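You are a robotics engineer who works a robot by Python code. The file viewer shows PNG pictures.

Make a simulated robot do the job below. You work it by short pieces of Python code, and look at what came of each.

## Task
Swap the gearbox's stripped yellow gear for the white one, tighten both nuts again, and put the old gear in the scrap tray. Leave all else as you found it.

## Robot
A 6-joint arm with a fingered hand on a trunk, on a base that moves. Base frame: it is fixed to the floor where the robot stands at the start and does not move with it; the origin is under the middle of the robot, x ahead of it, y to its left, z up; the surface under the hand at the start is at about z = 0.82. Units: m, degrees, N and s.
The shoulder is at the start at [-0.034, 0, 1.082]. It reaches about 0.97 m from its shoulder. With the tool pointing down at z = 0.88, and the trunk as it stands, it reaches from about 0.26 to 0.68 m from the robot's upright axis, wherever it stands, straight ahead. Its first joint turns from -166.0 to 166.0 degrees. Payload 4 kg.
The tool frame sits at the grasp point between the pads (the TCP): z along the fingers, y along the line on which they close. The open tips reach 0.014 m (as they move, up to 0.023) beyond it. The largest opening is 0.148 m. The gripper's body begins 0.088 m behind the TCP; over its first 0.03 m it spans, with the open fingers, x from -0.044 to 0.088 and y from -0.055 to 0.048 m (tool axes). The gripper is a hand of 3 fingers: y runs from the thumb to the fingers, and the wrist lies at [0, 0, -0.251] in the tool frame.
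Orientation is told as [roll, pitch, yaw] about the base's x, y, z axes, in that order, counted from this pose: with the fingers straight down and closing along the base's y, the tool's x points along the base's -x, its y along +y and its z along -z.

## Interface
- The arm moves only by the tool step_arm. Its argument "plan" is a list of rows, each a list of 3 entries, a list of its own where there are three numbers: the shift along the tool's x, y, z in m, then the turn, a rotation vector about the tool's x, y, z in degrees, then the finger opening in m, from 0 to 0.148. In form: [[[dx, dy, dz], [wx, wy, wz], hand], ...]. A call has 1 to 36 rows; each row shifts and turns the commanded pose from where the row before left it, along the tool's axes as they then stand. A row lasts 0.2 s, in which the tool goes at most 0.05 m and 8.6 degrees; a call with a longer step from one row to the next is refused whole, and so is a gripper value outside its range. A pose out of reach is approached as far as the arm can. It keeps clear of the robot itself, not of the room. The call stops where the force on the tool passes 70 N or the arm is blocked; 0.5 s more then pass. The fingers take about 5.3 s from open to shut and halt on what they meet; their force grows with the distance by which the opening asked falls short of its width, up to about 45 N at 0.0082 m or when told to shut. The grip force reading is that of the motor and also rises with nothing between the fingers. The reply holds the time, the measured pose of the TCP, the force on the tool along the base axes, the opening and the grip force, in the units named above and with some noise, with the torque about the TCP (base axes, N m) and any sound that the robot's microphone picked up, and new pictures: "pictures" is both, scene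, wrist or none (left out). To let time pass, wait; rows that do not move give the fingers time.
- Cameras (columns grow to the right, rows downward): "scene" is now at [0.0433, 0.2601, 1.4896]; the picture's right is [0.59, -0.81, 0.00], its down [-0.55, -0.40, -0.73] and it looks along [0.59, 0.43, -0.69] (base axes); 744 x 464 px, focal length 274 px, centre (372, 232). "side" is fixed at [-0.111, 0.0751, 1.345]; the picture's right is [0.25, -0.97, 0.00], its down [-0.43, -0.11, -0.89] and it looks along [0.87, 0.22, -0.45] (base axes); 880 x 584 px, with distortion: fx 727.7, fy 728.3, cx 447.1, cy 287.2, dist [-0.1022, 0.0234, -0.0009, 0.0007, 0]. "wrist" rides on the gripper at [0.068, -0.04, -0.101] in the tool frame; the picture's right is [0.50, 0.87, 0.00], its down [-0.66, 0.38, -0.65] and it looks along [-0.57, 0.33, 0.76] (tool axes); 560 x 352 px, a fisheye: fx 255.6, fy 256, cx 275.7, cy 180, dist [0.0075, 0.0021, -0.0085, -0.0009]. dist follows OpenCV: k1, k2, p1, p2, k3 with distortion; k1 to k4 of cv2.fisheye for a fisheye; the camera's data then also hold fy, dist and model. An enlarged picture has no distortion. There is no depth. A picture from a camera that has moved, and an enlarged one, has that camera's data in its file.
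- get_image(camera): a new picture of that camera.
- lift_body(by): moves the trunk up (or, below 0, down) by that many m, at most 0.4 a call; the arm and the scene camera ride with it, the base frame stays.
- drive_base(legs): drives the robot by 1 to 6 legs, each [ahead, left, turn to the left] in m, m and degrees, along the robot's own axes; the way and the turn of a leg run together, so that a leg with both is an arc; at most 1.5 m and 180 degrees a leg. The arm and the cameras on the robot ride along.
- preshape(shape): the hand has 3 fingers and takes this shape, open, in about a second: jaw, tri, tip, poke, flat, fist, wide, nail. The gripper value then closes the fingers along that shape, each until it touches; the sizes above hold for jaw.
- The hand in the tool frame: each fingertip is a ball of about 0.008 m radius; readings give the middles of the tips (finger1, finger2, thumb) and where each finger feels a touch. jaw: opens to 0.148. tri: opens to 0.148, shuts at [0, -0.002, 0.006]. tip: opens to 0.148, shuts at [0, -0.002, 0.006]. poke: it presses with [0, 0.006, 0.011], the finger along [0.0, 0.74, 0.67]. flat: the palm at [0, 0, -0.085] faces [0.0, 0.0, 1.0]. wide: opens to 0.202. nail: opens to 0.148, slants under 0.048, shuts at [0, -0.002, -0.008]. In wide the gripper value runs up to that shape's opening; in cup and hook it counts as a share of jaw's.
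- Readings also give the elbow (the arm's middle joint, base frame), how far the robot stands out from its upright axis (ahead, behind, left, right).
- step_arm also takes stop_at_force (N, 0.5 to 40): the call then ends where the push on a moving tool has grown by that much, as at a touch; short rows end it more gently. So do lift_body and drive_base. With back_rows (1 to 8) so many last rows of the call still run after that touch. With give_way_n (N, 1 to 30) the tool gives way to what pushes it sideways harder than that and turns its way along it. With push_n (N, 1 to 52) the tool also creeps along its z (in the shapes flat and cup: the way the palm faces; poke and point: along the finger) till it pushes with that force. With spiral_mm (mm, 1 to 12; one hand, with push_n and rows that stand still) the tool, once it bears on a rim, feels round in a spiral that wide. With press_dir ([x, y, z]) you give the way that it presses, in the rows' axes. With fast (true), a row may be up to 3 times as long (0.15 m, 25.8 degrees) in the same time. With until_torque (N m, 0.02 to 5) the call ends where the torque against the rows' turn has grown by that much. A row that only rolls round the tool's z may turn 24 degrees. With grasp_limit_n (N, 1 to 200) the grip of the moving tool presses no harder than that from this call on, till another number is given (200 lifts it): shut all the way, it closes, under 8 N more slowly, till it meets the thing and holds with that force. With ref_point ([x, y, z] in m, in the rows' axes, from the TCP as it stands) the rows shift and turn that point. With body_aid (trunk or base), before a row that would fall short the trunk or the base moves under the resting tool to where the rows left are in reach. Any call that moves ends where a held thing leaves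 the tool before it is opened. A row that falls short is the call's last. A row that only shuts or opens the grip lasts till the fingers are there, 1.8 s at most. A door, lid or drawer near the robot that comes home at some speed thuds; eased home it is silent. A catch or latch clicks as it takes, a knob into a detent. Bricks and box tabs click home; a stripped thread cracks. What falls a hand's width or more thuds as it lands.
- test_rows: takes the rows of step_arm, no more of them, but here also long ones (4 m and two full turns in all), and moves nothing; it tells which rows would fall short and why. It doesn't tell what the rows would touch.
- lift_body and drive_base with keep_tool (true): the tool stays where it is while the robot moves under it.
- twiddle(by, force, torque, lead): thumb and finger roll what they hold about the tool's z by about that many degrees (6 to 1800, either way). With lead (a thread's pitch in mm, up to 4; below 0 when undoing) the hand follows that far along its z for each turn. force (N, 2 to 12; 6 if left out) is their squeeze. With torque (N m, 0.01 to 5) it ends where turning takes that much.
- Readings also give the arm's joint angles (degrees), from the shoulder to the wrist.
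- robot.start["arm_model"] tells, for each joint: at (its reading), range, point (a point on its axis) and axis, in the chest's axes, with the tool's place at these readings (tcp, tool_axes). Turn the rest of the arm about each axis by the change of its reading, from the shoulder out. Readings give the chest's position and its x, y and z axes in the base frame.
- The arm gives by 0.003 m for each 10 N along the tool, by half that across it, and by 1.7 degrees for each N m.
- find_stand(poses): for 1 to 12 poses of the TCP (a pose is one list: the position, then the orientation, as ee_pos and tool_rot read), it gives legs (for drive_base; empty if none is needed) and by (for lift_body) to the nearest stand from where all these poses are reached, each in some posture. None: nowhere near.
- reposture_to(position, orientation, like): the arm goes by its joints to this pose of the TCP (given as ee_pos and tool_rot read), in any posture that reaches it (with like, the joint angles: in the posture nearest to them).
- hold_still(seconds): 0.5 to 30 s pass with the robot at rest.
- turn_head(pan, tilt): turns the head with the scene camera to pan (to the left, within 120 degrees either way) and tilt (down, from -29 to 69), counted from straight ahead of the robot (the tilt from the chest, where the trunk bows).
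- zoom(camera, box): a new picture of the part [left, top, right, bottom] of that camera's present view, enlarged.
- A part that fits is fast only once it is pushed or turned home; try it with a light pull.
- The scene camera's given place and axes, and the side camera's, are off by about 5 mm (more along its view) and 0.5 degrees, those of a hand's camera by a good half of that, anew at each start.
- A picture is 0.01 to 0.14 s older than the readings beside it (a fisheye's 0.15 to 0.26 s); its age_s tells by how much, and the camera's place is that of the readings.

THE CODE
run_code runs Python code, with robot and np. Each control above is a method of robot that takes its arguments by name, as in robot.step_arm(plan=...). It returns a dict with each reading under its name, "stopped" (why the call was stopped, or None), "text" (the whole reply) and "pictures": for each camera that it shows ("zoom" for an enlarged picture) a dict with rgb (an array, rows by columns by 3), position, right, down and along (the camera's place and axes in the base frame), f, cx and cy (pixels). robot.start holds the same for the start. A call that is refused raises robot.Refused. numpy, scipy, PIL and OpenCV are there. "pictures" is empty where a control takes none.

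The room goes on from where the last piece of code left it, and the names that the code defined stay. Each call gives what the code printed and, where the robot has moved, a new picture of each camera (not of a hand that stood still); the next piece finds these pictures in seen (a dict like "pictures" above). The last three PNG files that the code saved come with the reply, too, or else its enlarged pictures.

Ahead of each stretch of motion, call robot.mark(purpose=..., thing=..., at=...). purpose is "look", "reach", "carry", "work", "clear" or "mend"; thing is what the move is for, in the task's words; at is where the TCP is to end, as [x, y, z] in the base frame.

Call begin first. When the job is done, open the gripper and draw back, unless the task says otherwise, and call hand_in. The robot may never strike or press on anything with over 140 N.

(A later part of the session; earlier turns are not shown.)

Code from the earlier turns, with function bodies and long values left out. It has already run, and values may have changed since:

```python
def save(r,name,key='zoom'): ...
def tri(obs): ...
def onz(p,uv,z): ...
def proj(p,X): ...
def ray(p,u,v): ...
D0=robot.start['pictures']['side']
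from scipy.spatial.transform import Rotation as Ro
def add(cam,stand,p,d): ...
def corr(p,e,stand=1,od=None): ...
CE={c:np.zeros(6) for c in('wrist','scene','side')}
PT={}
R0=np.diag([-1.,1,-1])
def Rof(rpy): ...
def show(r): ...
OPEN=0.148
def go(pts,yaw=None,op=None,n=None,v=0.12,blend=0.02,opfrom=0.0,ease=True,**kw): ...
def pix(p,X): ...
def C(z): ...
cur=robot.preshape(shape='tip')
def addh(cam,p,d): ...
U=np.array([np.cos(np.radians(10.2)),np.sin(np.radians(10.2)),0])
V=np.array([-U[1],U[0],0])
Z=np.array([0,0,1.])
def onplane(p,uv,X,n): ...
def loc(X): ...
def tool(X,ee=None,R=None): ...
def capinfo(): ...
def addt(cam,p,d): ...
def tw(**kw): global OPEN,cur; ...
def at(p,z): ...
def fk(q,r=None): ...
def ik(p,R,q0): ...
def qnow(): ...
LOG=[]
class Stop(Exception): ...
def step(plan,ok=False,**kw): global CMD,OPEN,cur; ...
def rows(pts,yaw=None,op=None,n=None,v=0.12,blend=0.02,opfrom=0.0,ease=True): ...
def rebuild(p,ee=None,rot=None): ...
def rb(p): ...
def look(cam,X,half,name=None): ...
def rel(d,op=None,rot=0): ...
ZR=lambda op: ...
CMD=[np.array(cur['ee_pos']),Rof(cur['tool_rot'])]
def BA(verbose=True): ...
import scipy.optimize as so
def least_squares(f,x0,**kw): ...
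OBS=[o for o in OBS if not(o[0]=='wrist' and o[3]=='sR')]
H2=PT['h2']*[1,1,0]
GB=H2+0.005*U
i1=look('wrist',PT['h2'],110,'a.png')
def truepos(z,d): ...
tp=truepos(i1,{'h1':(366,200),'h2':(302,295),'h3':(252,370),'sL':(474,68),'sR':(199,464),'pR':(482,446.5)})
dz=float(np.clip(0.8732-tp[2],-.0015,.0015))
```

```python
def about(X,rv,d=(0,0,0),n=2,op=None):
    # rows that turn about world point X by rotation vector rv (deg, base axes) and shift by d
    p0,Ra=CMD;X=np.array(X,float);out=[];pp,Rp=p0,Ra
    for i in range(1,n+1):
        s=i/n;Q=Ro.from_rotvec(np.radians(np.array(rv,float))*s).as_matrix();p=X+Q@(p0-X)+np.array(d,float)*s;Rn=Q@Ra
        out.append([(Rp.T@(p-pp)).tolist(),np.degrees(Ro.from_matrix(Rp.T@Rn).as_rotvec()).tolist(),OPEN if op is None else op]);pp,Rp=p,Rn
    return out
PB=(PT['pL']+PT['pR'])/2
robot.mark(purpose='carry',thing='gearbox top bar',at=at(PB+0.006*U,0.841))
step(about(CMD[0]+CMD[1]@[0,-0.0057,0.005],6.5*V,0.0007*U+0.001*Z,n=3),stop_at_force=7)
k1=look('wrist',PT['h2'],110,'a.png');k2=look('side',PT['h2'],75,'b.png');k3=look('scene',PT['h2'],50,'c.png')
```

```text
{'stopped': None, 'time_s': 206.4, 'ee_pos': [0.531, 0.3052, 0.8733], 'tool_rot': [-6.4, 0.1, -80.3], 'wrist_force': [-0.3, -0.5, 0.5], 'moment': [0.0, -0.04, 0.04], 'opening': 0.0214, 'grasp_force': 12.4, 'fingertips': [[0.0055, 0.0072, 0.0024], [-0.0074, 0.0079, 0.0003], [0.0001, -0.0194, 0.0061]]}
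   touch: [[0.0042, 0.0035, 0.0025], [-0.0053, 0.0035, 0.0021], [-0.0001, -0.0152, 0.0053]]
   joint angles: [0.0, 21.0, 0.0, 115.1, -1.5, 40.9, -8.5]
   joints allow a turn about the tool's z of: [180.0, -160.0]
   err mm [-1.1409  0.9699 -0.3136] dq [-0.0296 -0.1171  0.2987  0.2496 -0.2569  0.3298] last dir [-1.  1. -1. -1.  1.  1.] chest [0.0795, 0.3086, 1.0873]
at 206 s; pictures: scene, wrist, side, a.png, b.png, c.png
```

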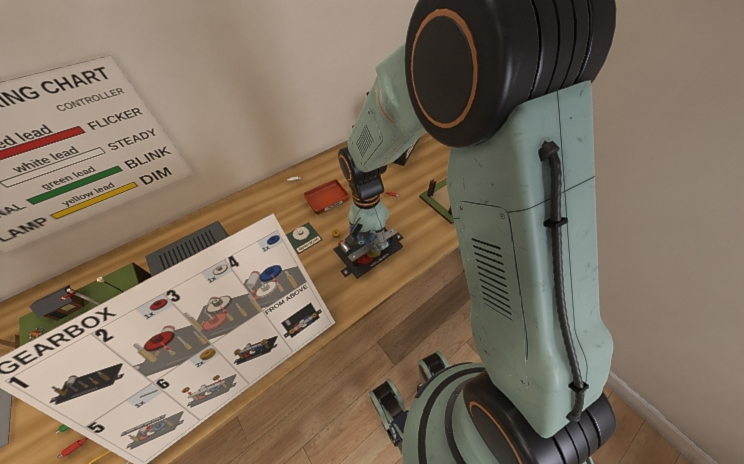

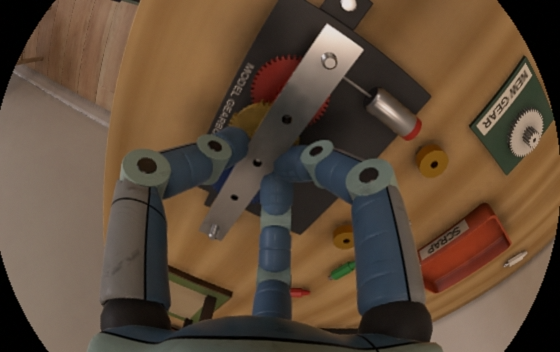

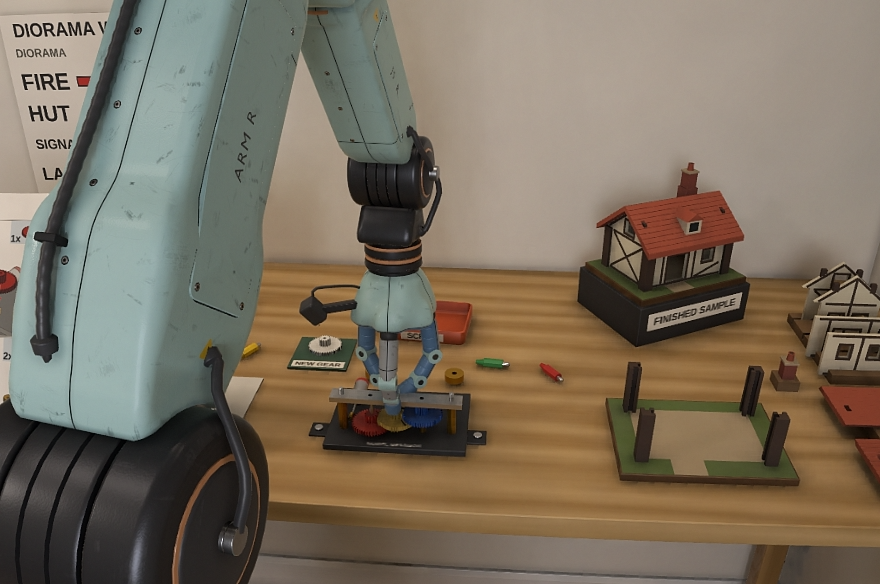

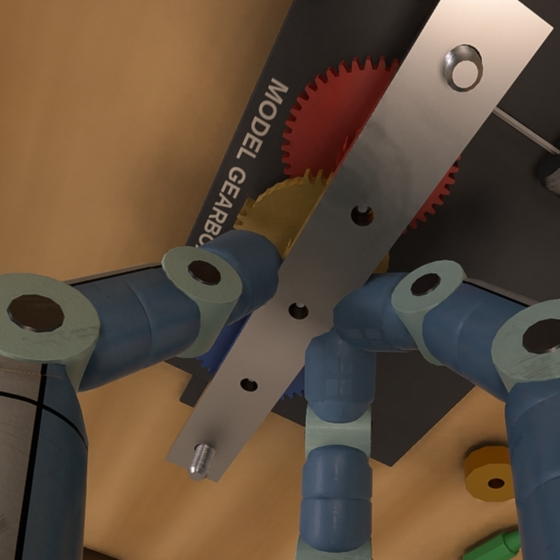

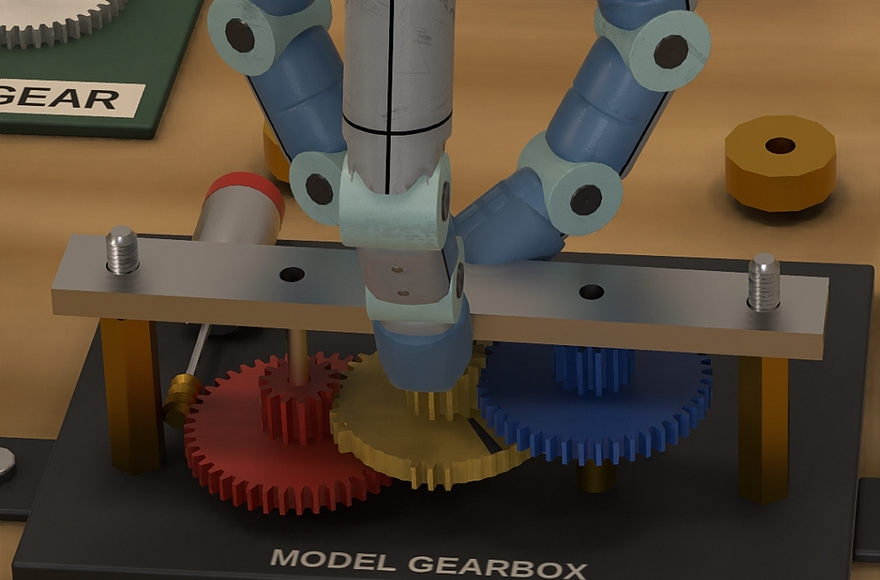

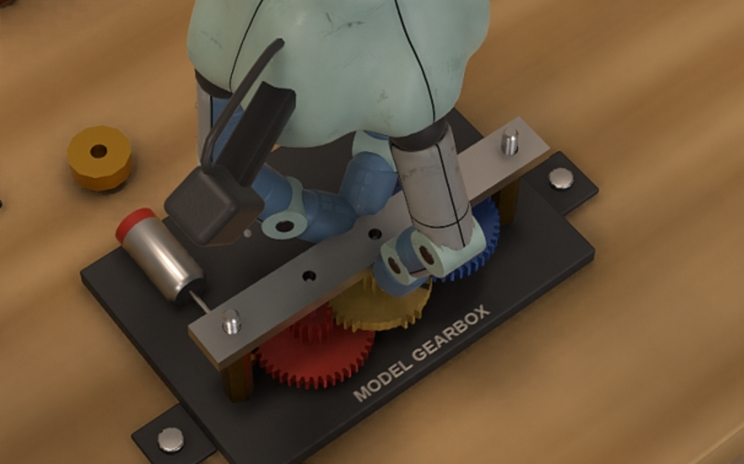

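```python
step(about(CMD[0]+CMD[1]@[0,-0.0057,0.005],-1.0*U,0.013*Z,n=7),stop_at_force=5,ok=True)
k1=look('wrist',cur['ee_pos'],110,'a.png');k2=look('side',PT['h2'],75,'b.png')
```

```text
{'stopped': None, 'time_s': 208.2, 'ee_pos': [0.5312, 0.3066, 0.8856], 'tool_rot': [-6.6, -1.0, -80.1], 'wrist_force': [0.0, 0.2, 0.0], 'moment': [-0.04, 0.02, 0.0], 'opening': 0.0215, 'grasp_force': 12.2, 'fingertips': [[0.0055, 0.0072, 0.0024], [-0.0055, 0.0079, 0.0013], [0.0001, -0.0194, 0.0061]]}
   touch: [[0.0038, 0.0037, 0.0018], [-0.0049, 0.004, 0.0017], [0.0, -0.0146, 0.0046]]
   joint angles: [-0.6, 19.5, 0.0, 114.7, -3.1, 42.7, -6.6]
   joints allow a turn about the tool's z of: [180.0, -160.0]
   err mm [-0.9275  2.2957 -1.0129] dq [-0.2938  0.0782  0.1103 -0.0025 -0.0682  0.6   ] last dir [-1. -1. -1. -1.  1.  1.] chest [0.0796, 0.3086, 1.0873]
at 208 s; pictures: scene, wrist, side, a.png, b.png
```

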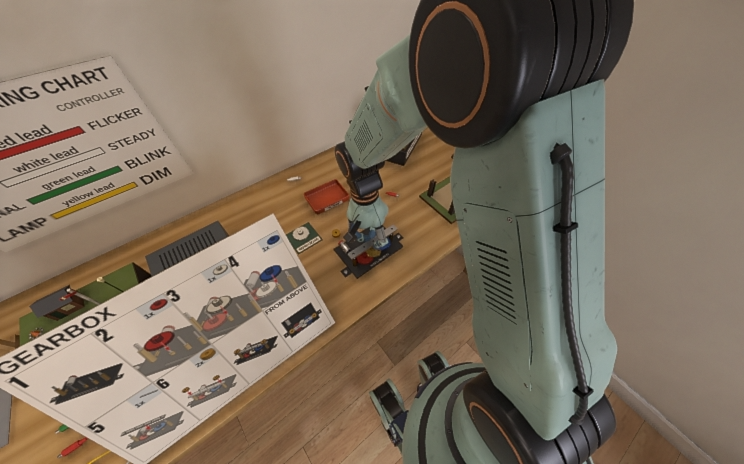

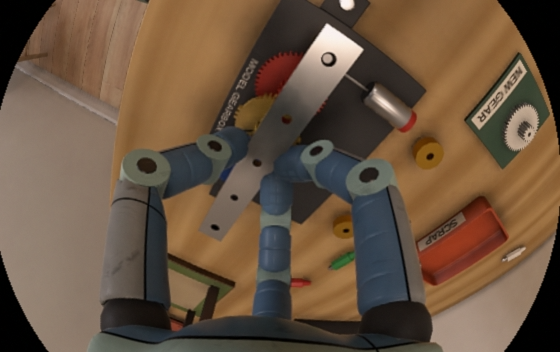

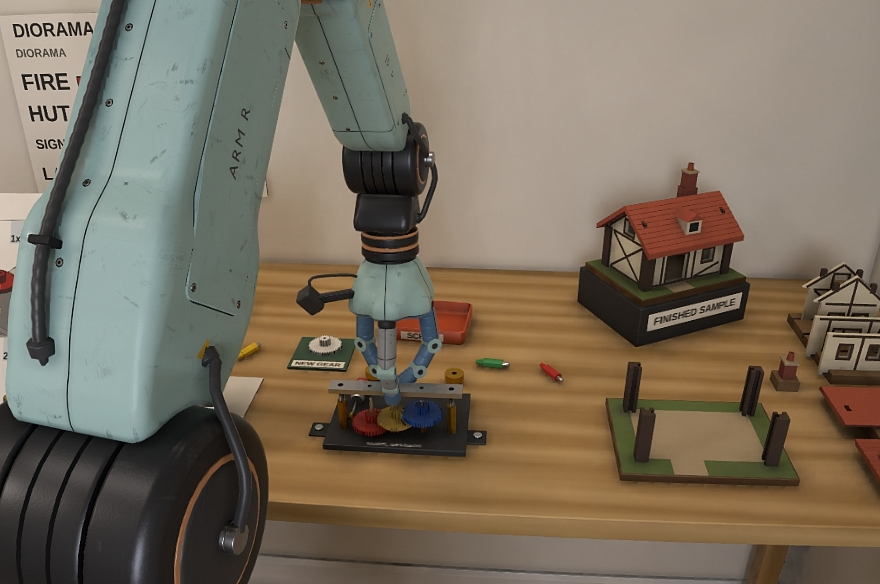

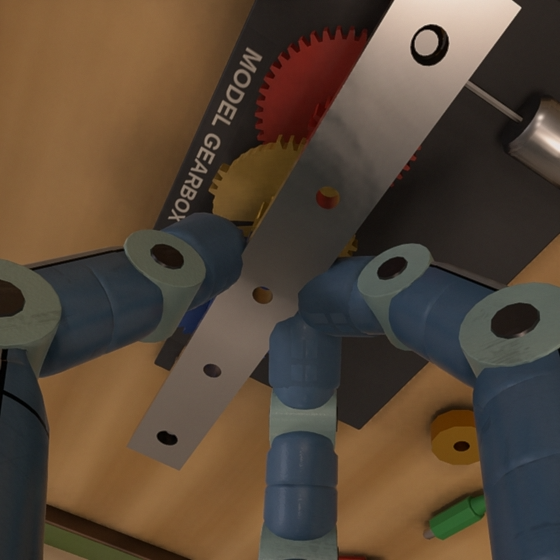

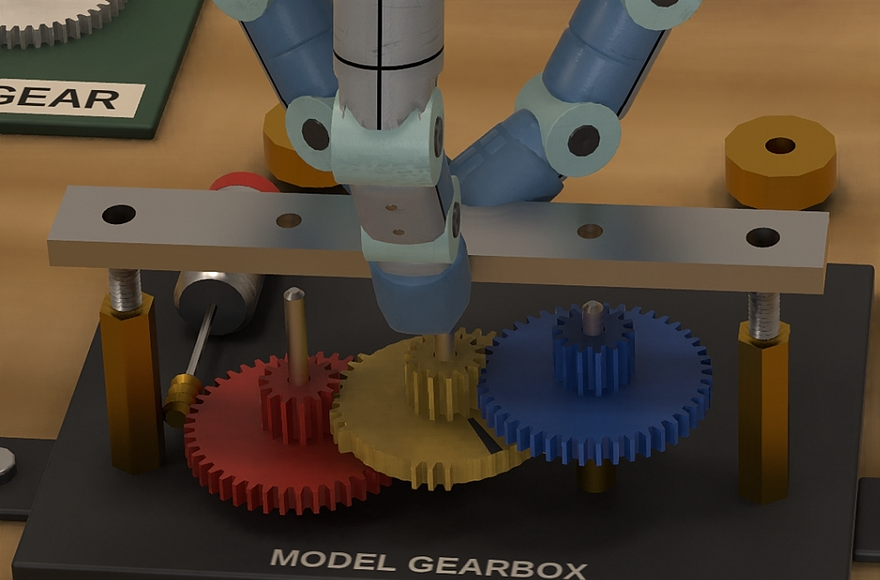

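```python
def rpy(R): return Ro.from_matrix(R@R0.T).as_euler('xyz',degrees=True)
e=CMD[0].copy();T=e+(PB-H2)*[1,1,0]-0.001*V
Rb=Ro.from_euler('z',-1.3,degrees=True).as_matrix()@CMD[1]
step([rel([0,0,0.002]),rel([0,0,0.004])],stop_at_force=5) if False else None
go([at(e,0.915),at(T,0.905),at(T,0.848)],yaw=rpy(Rb),n=14,blend=0.016)
l1=look('wrist',cur['ee_pos'],130,'a.png');l2=look('side',at(PB,0.84),75,'b.png');l3=look('scene',at(PB,0.84),50,'c.png')
```

```text
{'stopped': None, 'time_s': 211.3, 'ee_pos': [0.6452, 0.3189, 0.8475], 'tool_rot': [-6.6, -0.9, -81.0], 'wrist_force': [0.2, -0.3, -0.5], 'moment': [-0.01, -0.03, 0.06], 'opening': 0.0215, 'grasp_force': 11.7, 'fingertips': [[0.0055, 0.0072, 0.0024], [-0.0069, 0.0076, 0.0011], [0.0001, -0.0194, 0.0061]]}
   touch: [[0.0028, 0.004, 0.0022], [-0.0047, 0.0039, 0.0014], [0.0002, -0.0147, 0.0052]]
   joint angles: [-1.7, 36.4, 0.0, 89.7, -2.5, 51.0, -5.4]
   joints allow a turn about the tool's z of: [170.0, -160.0]
   err mm [-0.9722  1.1167 -0.5   ] dq [-0.0842 -0.0023  0.121   0.091  -0.0094 -0.0798] last dir [ 1.  1.  1. -1. -1.  1.] chest [0.0796, 0.3087, 1.0873]
at 211 s; pictures: scene, wrist, side, a.png, b.png, c.png
```

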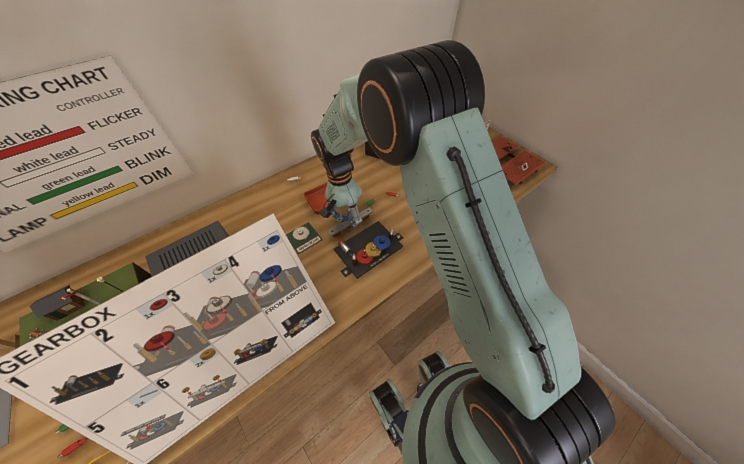

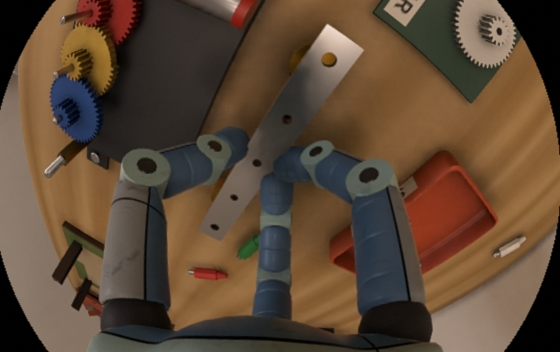

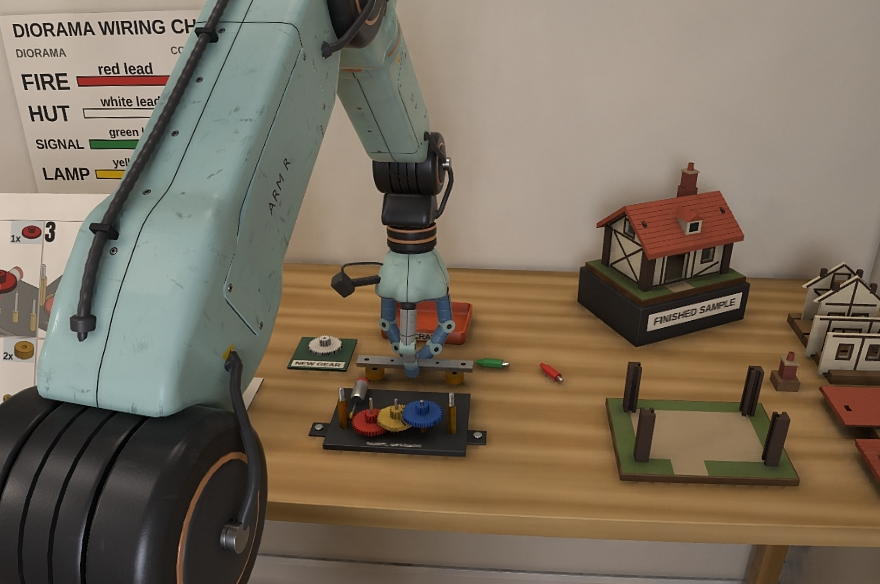

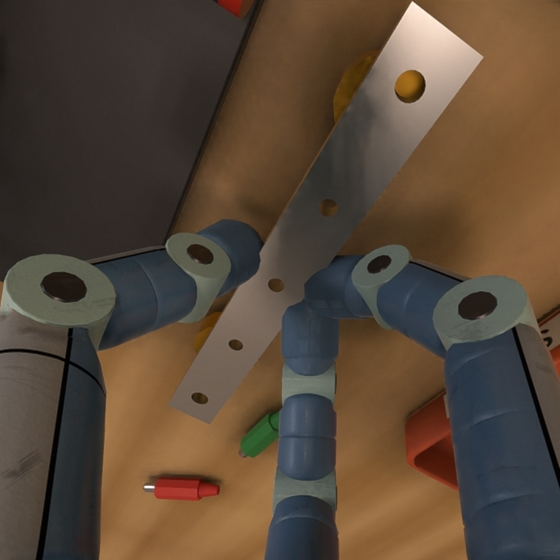

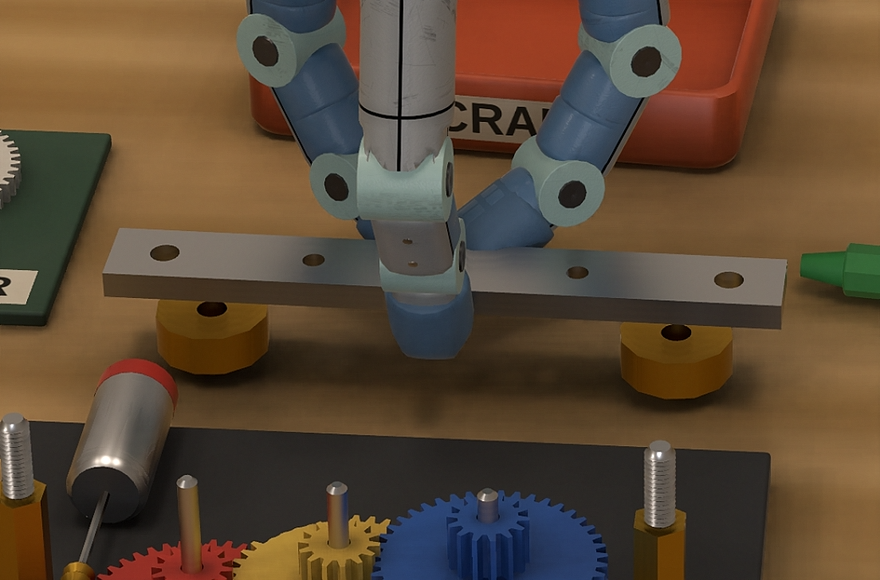

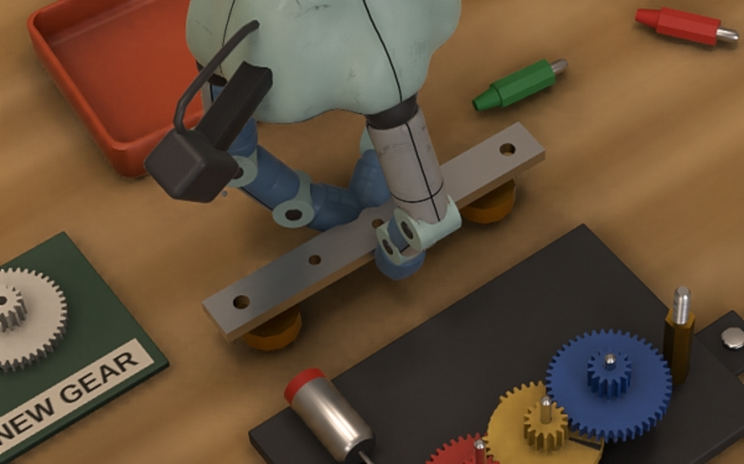

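```python
A,ea=tri([(C(l1),(410,86.5)),(C(l2),(164.5,253)),(C(l3),(241,302))]);B,eb=tri([(C(l1),(199.5,398)),(C(l2),(729,280)),(C(l3),(508,149))])
print(A,ea,B,eb,(A+B)/2,PB)
d=(PB-(A+B)/2)*[1,1,0];d=U*(d@U);print(d)
assert np.linalg.norm(d)<0.003
print('tips',[tri([(C(l2),a),(C(l3),b)]) for a,b in (((187.5,478),(480.5,443)),((336.5,485),(546,400)),((487.5,491),(610,357)))])
step([rel(d/2+[0,0,-0.0025])]*2+[rel([0,0,-0.001])]*7,stop_at_force=2,ok=True)
l2=look('side',at(PB,0.84),75,'b.png')
```

```text
[0.6296 0.3788 0.8471] [0.8, 0.3, 0.6] [0.6489 0.2561 0.8481] [0.7, 0.7, 0.5] [0.6392 0.3174 0.8476] [0.6397 0.3186 0.8327]
[0.0007 0.0001 0.    ]
tips [(array([0.5202, 0.3325, 0.8694]), [0.1, 0.1]), (array([0.5255, 0.3041, 0.8691]), [0.1, 0.1]), (array([0.531 , 0.2754, 0.869 ]), [0.0, 0.0])]
{'stopped': "stopped in row 8: the force on the tool changed by as much as was asked; the commanded pose now lies on the row's line, as far along as the tool got", 'time_s': 213.4, 'ee_pos': [0.6469, 0.3185, 0.8388], 'tool_rot': [-6.6, -0.9, -81.0], 'wrist_force': [0.5, -0.7, 2.0], 'moment': [-0.01, 0.04, -0.02], 'opening': 0.022, 'grasp_force': 11.4, 'fingertips': [[0.0055, 0.0072, 0.0024], [-0.0069, 0.0076, 0.0011], [0.0001, -0.0194, 0.0061]]}
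   touch: [[0.0033, 0.004, 0.0013], [-0.0043, 0.0044, 0.0019], [-0.0002, -0.0151, 0.0044]]
   joint angles: [-1.8, 37.3, 0.0, 89.4, -2.5, 50.2, -5.3]
   joints allow a turn about the tool's z of: [170.0, -160.0]
   stopped in row 8: the force on the tool changed by as much as was asked; the commanded pose now lies on the row's line, as far along as the tool got
at 213 s; pictures: scene, wrist, side, b.png
```

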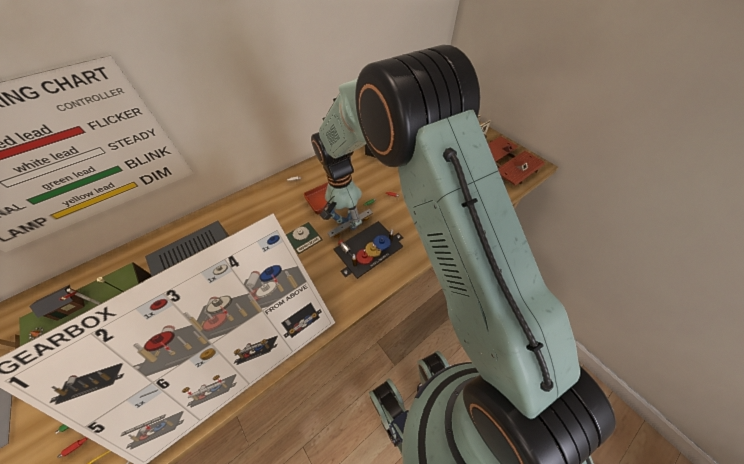

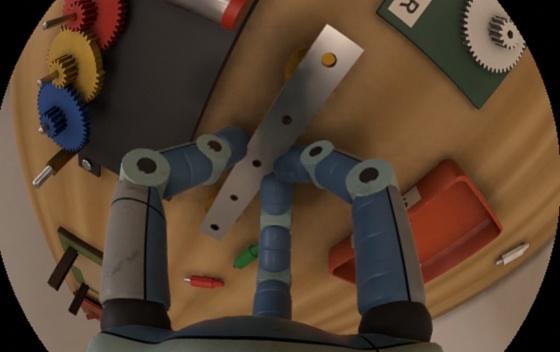

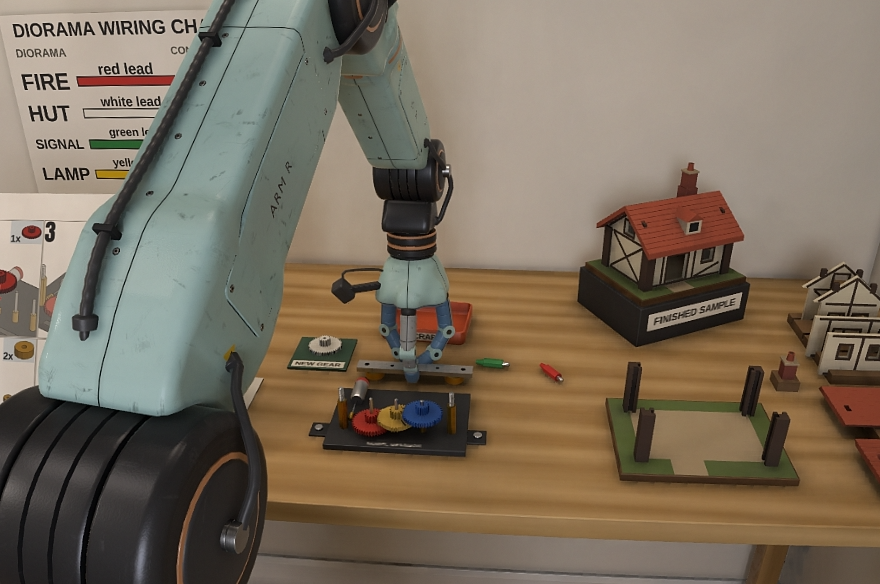

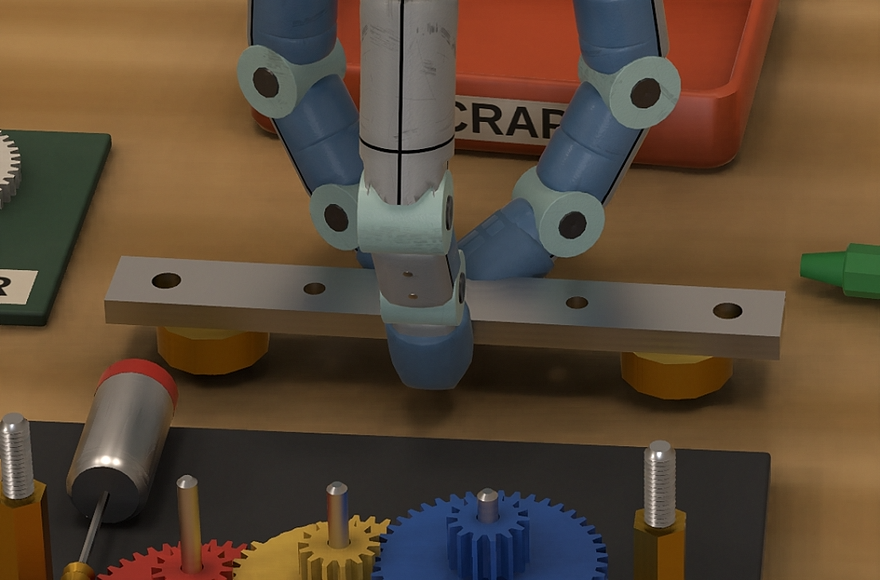

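```python
print('controller',tri([(corr(D0,CE['side']),(233,260)),(corr(seen['scene'],CE['scene']),(218,222))]))
BARPOSE=(np.array(cur['ee_pos']),list(cur['tool_rot']))
CMD[1]=LOG[-1]['path'][-1][1]
robot.mark(purpose='clear',thing='gearbox top bar',at=at(CMD[0],0.87))
step([ZR(0.044),ZR(0.044)])
assert 'touch' not in cur['text']
S1,S2,S3=[PT[k]*[1,1,0] for k in('h1','h2','h3')]
robot.mark(purpose='reach',thing='blue gear',at=at(S3,0.869))
e=CMD[0].copy()
go([at(e,0.918),at(S3,0.918),at(S3,0.888)],yaw=-150,op=0.019,opfrom=0.25,n=15,blend=0.03)
m1=look('wrist',at(S3,0.8635),90,'a.png');m2=look('side',at(S3,0.8635),55,'b.png');m3=look('side',at(PB,0.84),75,'c.png')
```

```text
controller (array([0.7659, 0.6438, 0.8964]), [2.4, 2.4])
{'stopped': None, 'time_s': 214.8, 'ee_pos': [0.647, 0.3185, 0.8385], 'tool_rot': [-6.5, -0.9, -81.0], 'wrist_force': [0.1, 0.0, 0.0], 'moment': [-0.01, 0.01, 0.01], 'opening': 0.0456, 'grasp_force': 0.0, 'fingertips': [[0.0247, 0.0157, 0.0062], [-0.0252, 0.0154, 0.0058], [-0.0007, -0.0302, 0.0052]]}
   mean force: [0.05, 0.04, 0.3]
   joint angles: [-1.8, 37.3, 0.0, 89.5, -2.5, 50.2, -5.3]
   joints allow a turn about the tool's z of: [170.0, -160.0]
   err mm [ 0.1  0.  -0.3] dq [ 0.0399  0.046  -0.035   0.1168 -0.0061 -0.2249] last dir [0. 0. 0. 0. 0. 0.] chest [0.0795, 0.3086, 1.0873]
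{'stopped': None, 'time_s': 218.1, 'ee_pos': [0.5297, 0.2765, 0.8869], 'tool_rot': [0.0, 0.1, -150.1], 'wrist_force': [-0.7, 1.0, -0.1], 'moment': [-0.01, 0.02, 0.03], 'opening': 0.0193, 'grasp_force': 0.0, 'fingertips': [[0.0159, 0.0089, 0.0054], [-0.0152, 0.009, 0.0059], [0.0002, -0.0168, 0.0059]]}
   joint angles: [4.8, 16.4, 0.0, 120.3, 1.4, 33.9, 54.3]
   joints allow a turn about the tool's z of: [120.0, -220.0]
   err mm [-1.3332  0.9917 -1.1   ] dq [-0.0914 -0.0502  0.372   0.0896 -0.4045  0.1113] last dir [-1.  1.  1. -1. -1.  1.] chest [0.0795, 0.3087, 1.0873]
at 218 s; pictures: scene, wrist, side, a.png, b.png, c.png
```

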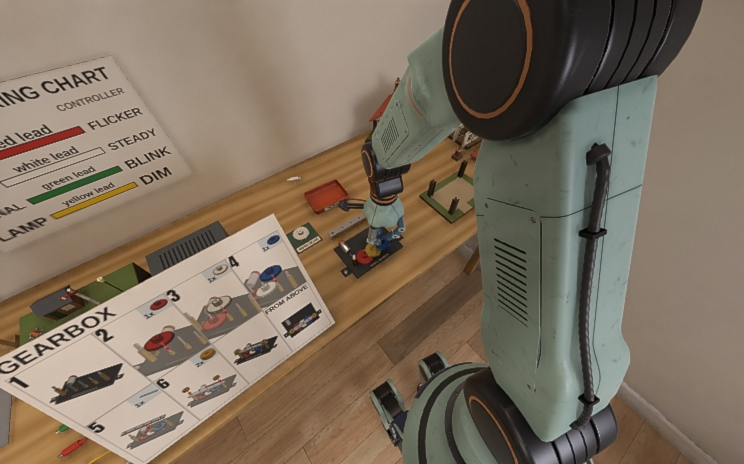

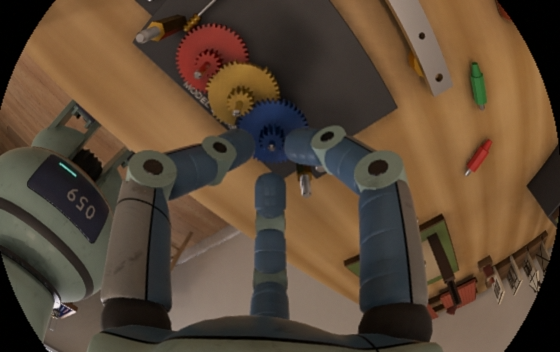

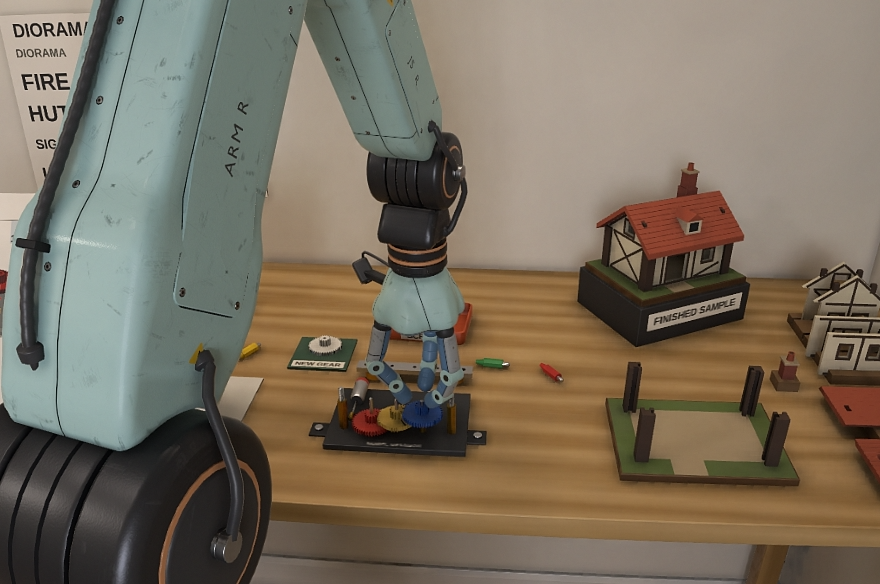

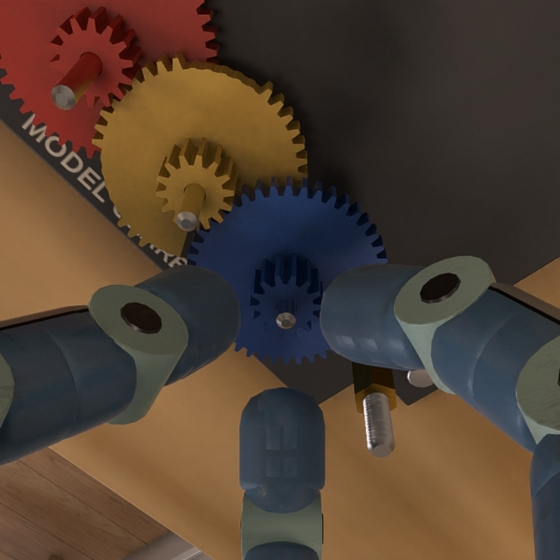

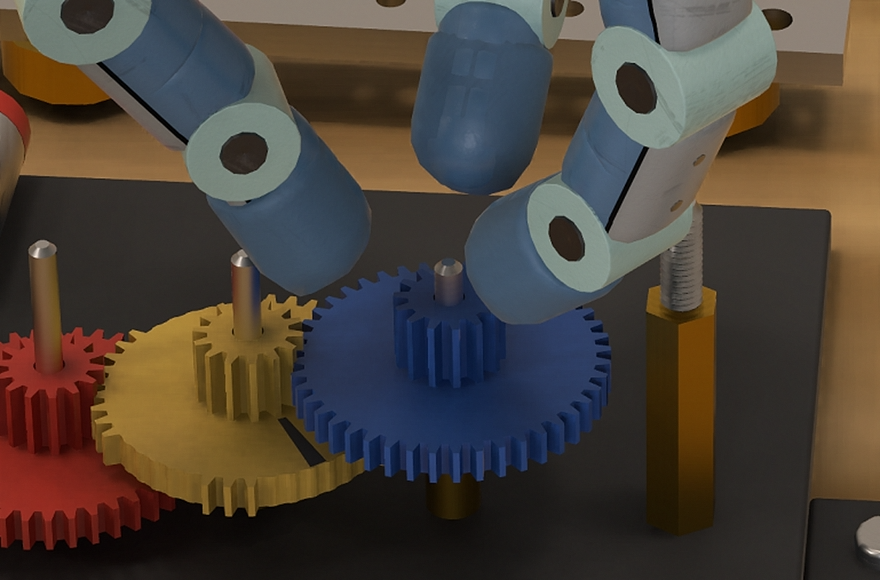

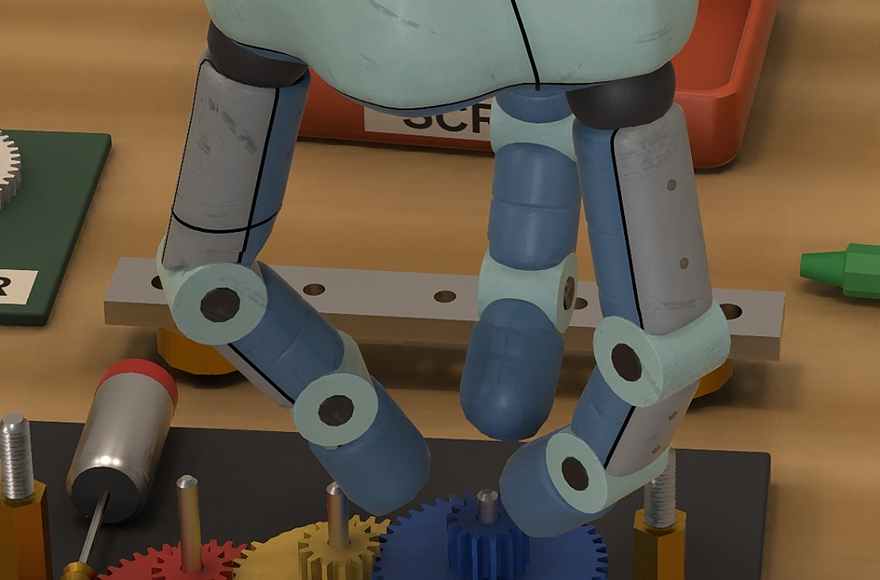

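```python
PT['t1']=np.array([0.5204,0.3326,0.8691]);PT['t2']=np.array([0.5257,0.3041,0.8691]);PT['t3']=np.array([0.5309,0.2755,0.8691])
tp=truepos(m1,{'t1':(63.5,98),'t2':(185,222),'t3':(285.5,321.5),'sR':(381,452)})
off=(tp-CMD[0]);print(off)
T=S3-off*[0.7,0.7,0]
pl=rows([at(T,0.880),at(T,0.873)],yaw=-140,n=4,ease=False)
pl+=[[[0,0,0.001],[0,0,0],OPEN]]*6
step(pl,stop_at_force=1.5,ok=True)
CMD[1]=Rof([0,0,-140])
m1=look('wrist',at(S3,0.8635),70,'a.png');m2=look('side',at(S3,0.8635),40,'b.png')
```

```text
true pos [0.53   0.2767 0.8867] d [ 0.2714  0.2235 -0.1687] [0.0965 0.0347 0.1784] res 0.47353099002569277
[-0.0011  0.0012 -0.0013]
{'stopped': "stopped in row 9: the force on the tool changed by as much as was asked; the commanded pose now lies on the row's line, as far along as the tool got", 'time_s': 220.4, 'ee_pos': [0.5314, 0.2744, 0.8684], 'tool_rot': [-0.1, 0.0, -140.5], 'wrist_force': [0.2, 0.4, 0.2], 'moment': [0.01, 0.01, -0.02], 'opening': 0.0194, 'grasp_force': 0.0, 'fingertips': [[0.0159, 0.0089, 0.0054], [-0.0152, 0.009, 0.0059], [0.0002, -0.0168, 0.0059]]}
   joint angles: [4.8, 18.7, 0.0, 120.3, 1.5, 31.6, 44.5]
   joints allow a turn about the tool's z of: [130.0, -210.0]
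   stopped in row 9: the force on the tool changed by as much as was asked; the commanded pose now lies on the row's line, as far along as the tool got
at 220 s; pictures: scene, wrist, side, a.png, b.png
```

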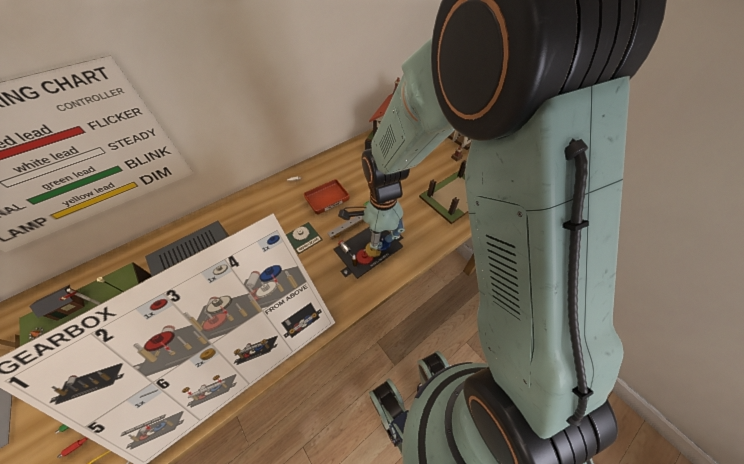

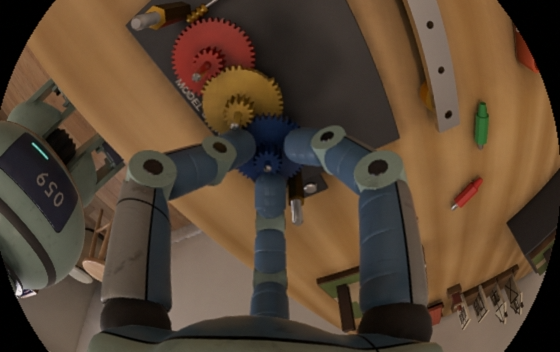

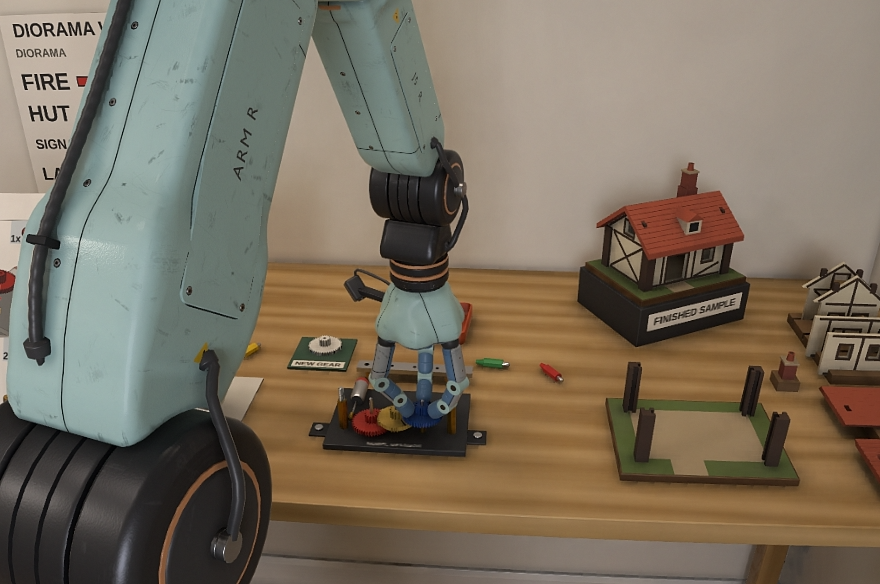

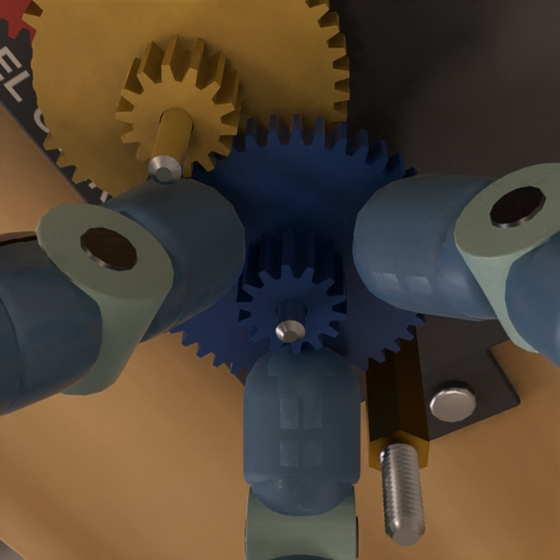

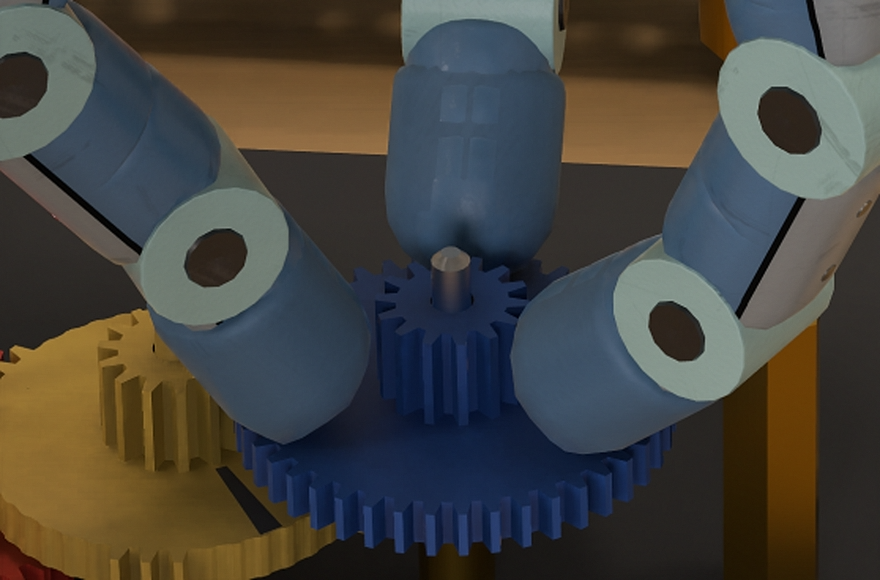

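```python
tp=truepos(m1,{'t2':(163.5,170.5),'t3':(289.5,332),'sR':(405,537)})
d=(S3-tp)*[1,1,0];print(d)
step([rel(d*0.8+[0,0,-0.0003]),ZR(0.0),ZR(0.0),ZR(0.0)],grasp_limit_n=8)
n1=look('wrist',at(S3,0.8635),70,'a.png');n2=look('side',at(S3,0.8635),40,'b.png')
```

```text
true pos [0.5317 0.2758 0.8673] d [ 0.2697  1.3588 -1.0866] [-0.0076 -0.0088 -0.0281] res 0.14572677052228128
[-0.0006 -0.0003 -0.    ]
{'stopped': None, 'time_s': 221.9, 'ee_pos': [0.5302, 0.2748, 0.8695], 'tool_rot': [-0.1, 0.0, -140.5], 'wrist_force': [0.0, 0.1, -0.1], 'moment': [-0.01, 0.01, 0.0], 'opening': 0.0099, 'grasp_force': 8.4, 'fingertips': [[0.0102, 0.0054, 0.0049], [-0.0106, 0.0053, 0.0044], [0.0009, -0.0121, 0.0055]]}
   mean force: [0.41, 0.41, 0.18]
   touch: [[0.0052, 0.0034, 0.005], [-0.0059, 0.0023, 0.0051], [0.0007, -0.0057, 0.0064]]
   joint angles: [4.9, 18.6, 0.0, 120.5, 1.6, 31.5, 44.4]
   joints allow a turn about the tool's z of: [130.0, -210.0]
   err mm [-0.6908  0.6004  1.4   ] dq [-0.029  -0.2205  0.0605  0.1175  0.2309  0.4308] last dir [0. 0. 0. 0. 0. 0.] chest [0.0796, 0.3087, 1.0873]
at 222 s; pictures: scene, wrist, side, a.png, b.png
```

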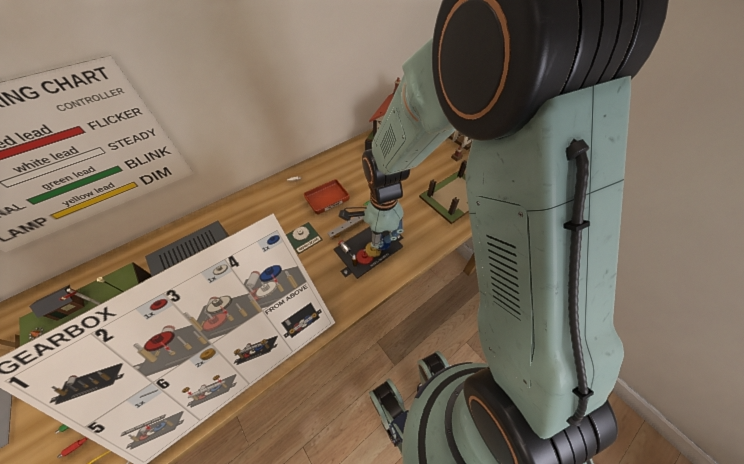

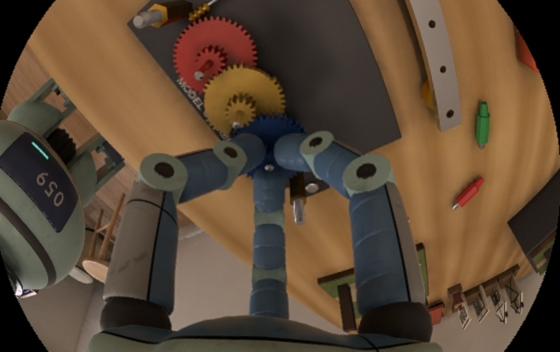

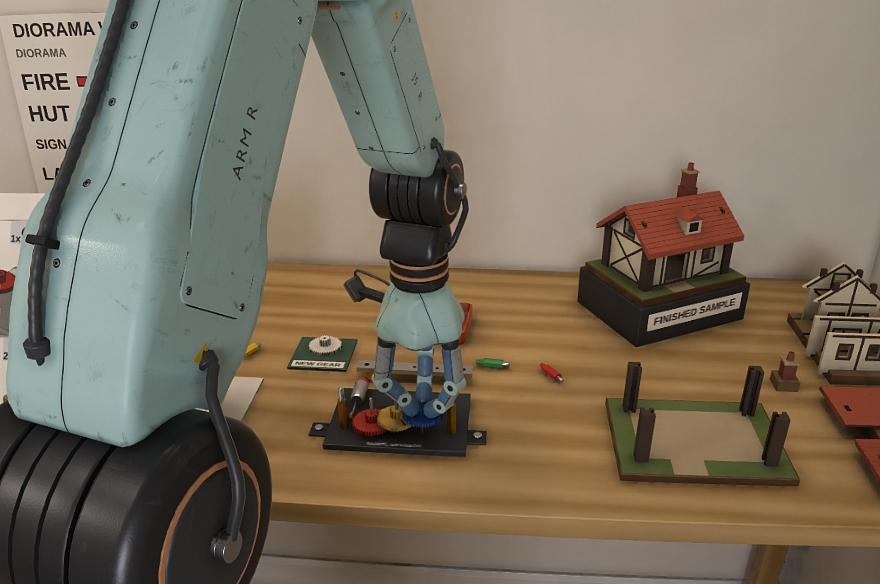

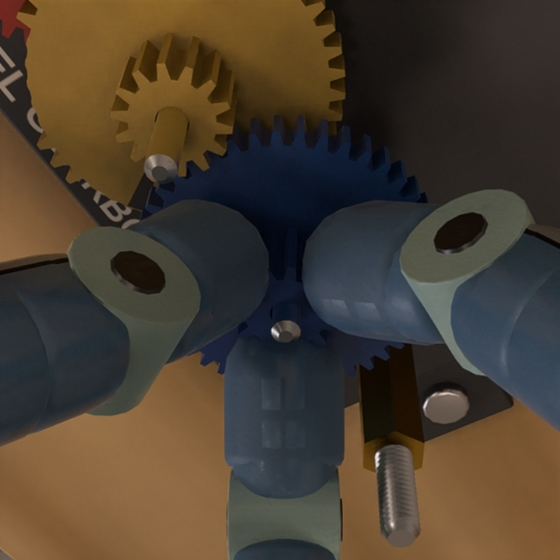

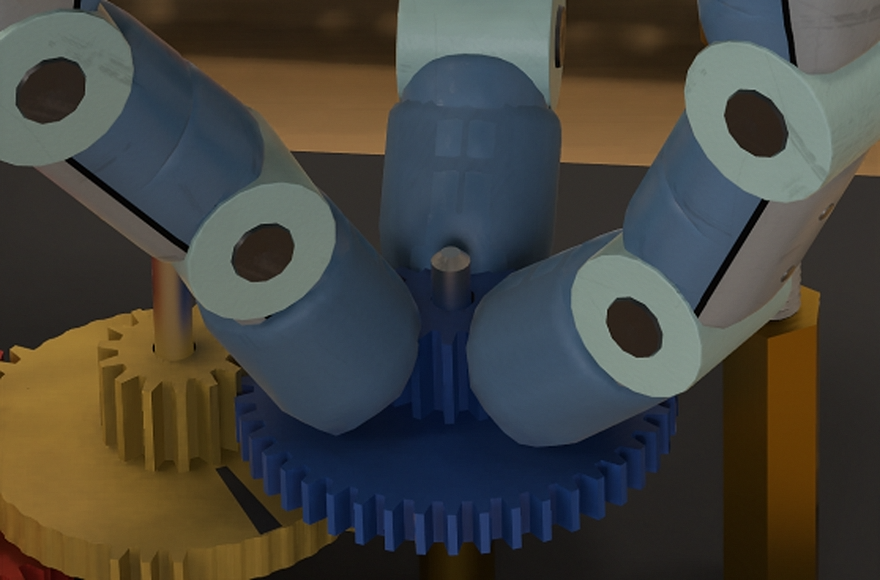

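```python
PBL=H2+0.035*U-0.145*V
robot.mark(purpose='carry',thing='blue gear',at=at(PBL,0.84))
step([rel([0,0,0.0015])]*4,stop_at_force=4,ok=True)
n1=look('wrist',at(S3,0.8695),70,'a.png');n2=look('side',at(S3,0.8635),40,'b.png')
```

```text
{'stopped': None, 'time_s': 222.9, 'ee_pos': [0.5312, 0.2745, 0.8727], 'tool_rot': [-0.1, 0.0, -140.5], 'wrist_force': [0.1, 0.4, -0.4], 'moment': [0.03, 0.02, -0.04], 'opening': 0.0099, 'grasp_force': 7.9, 'fingertips': [[0.0107, 0.0057, 0.0058], [-0.0097, 0.0059, 0.0052], [0.0004, -0.0126, 0.0047]]}
   touch: [[0.005, 0.0043, 0.0055], [-0.0062, 0.0033, 0.005], [0.0001, -0.0077, 0.0057]]
   joint angles: [4.9, 18.0, 0.0, 120.4, 1.5, 32.2, 44.4]
   joints allow a turn about the tool's z of: [130.0, -210.0]
   err mm [ 0.3092  0.3004 -1.4   ] dq [-0.0045  0.2344 -0.0879  0.1364 -0.075   0.3868] last dir [ 1. -1. -1. -1.  1.  1.] chest [0.0795, 0.3086, 1.0873]
at 223 s; pictures: scene, wrist, side, a.png, b.png
```

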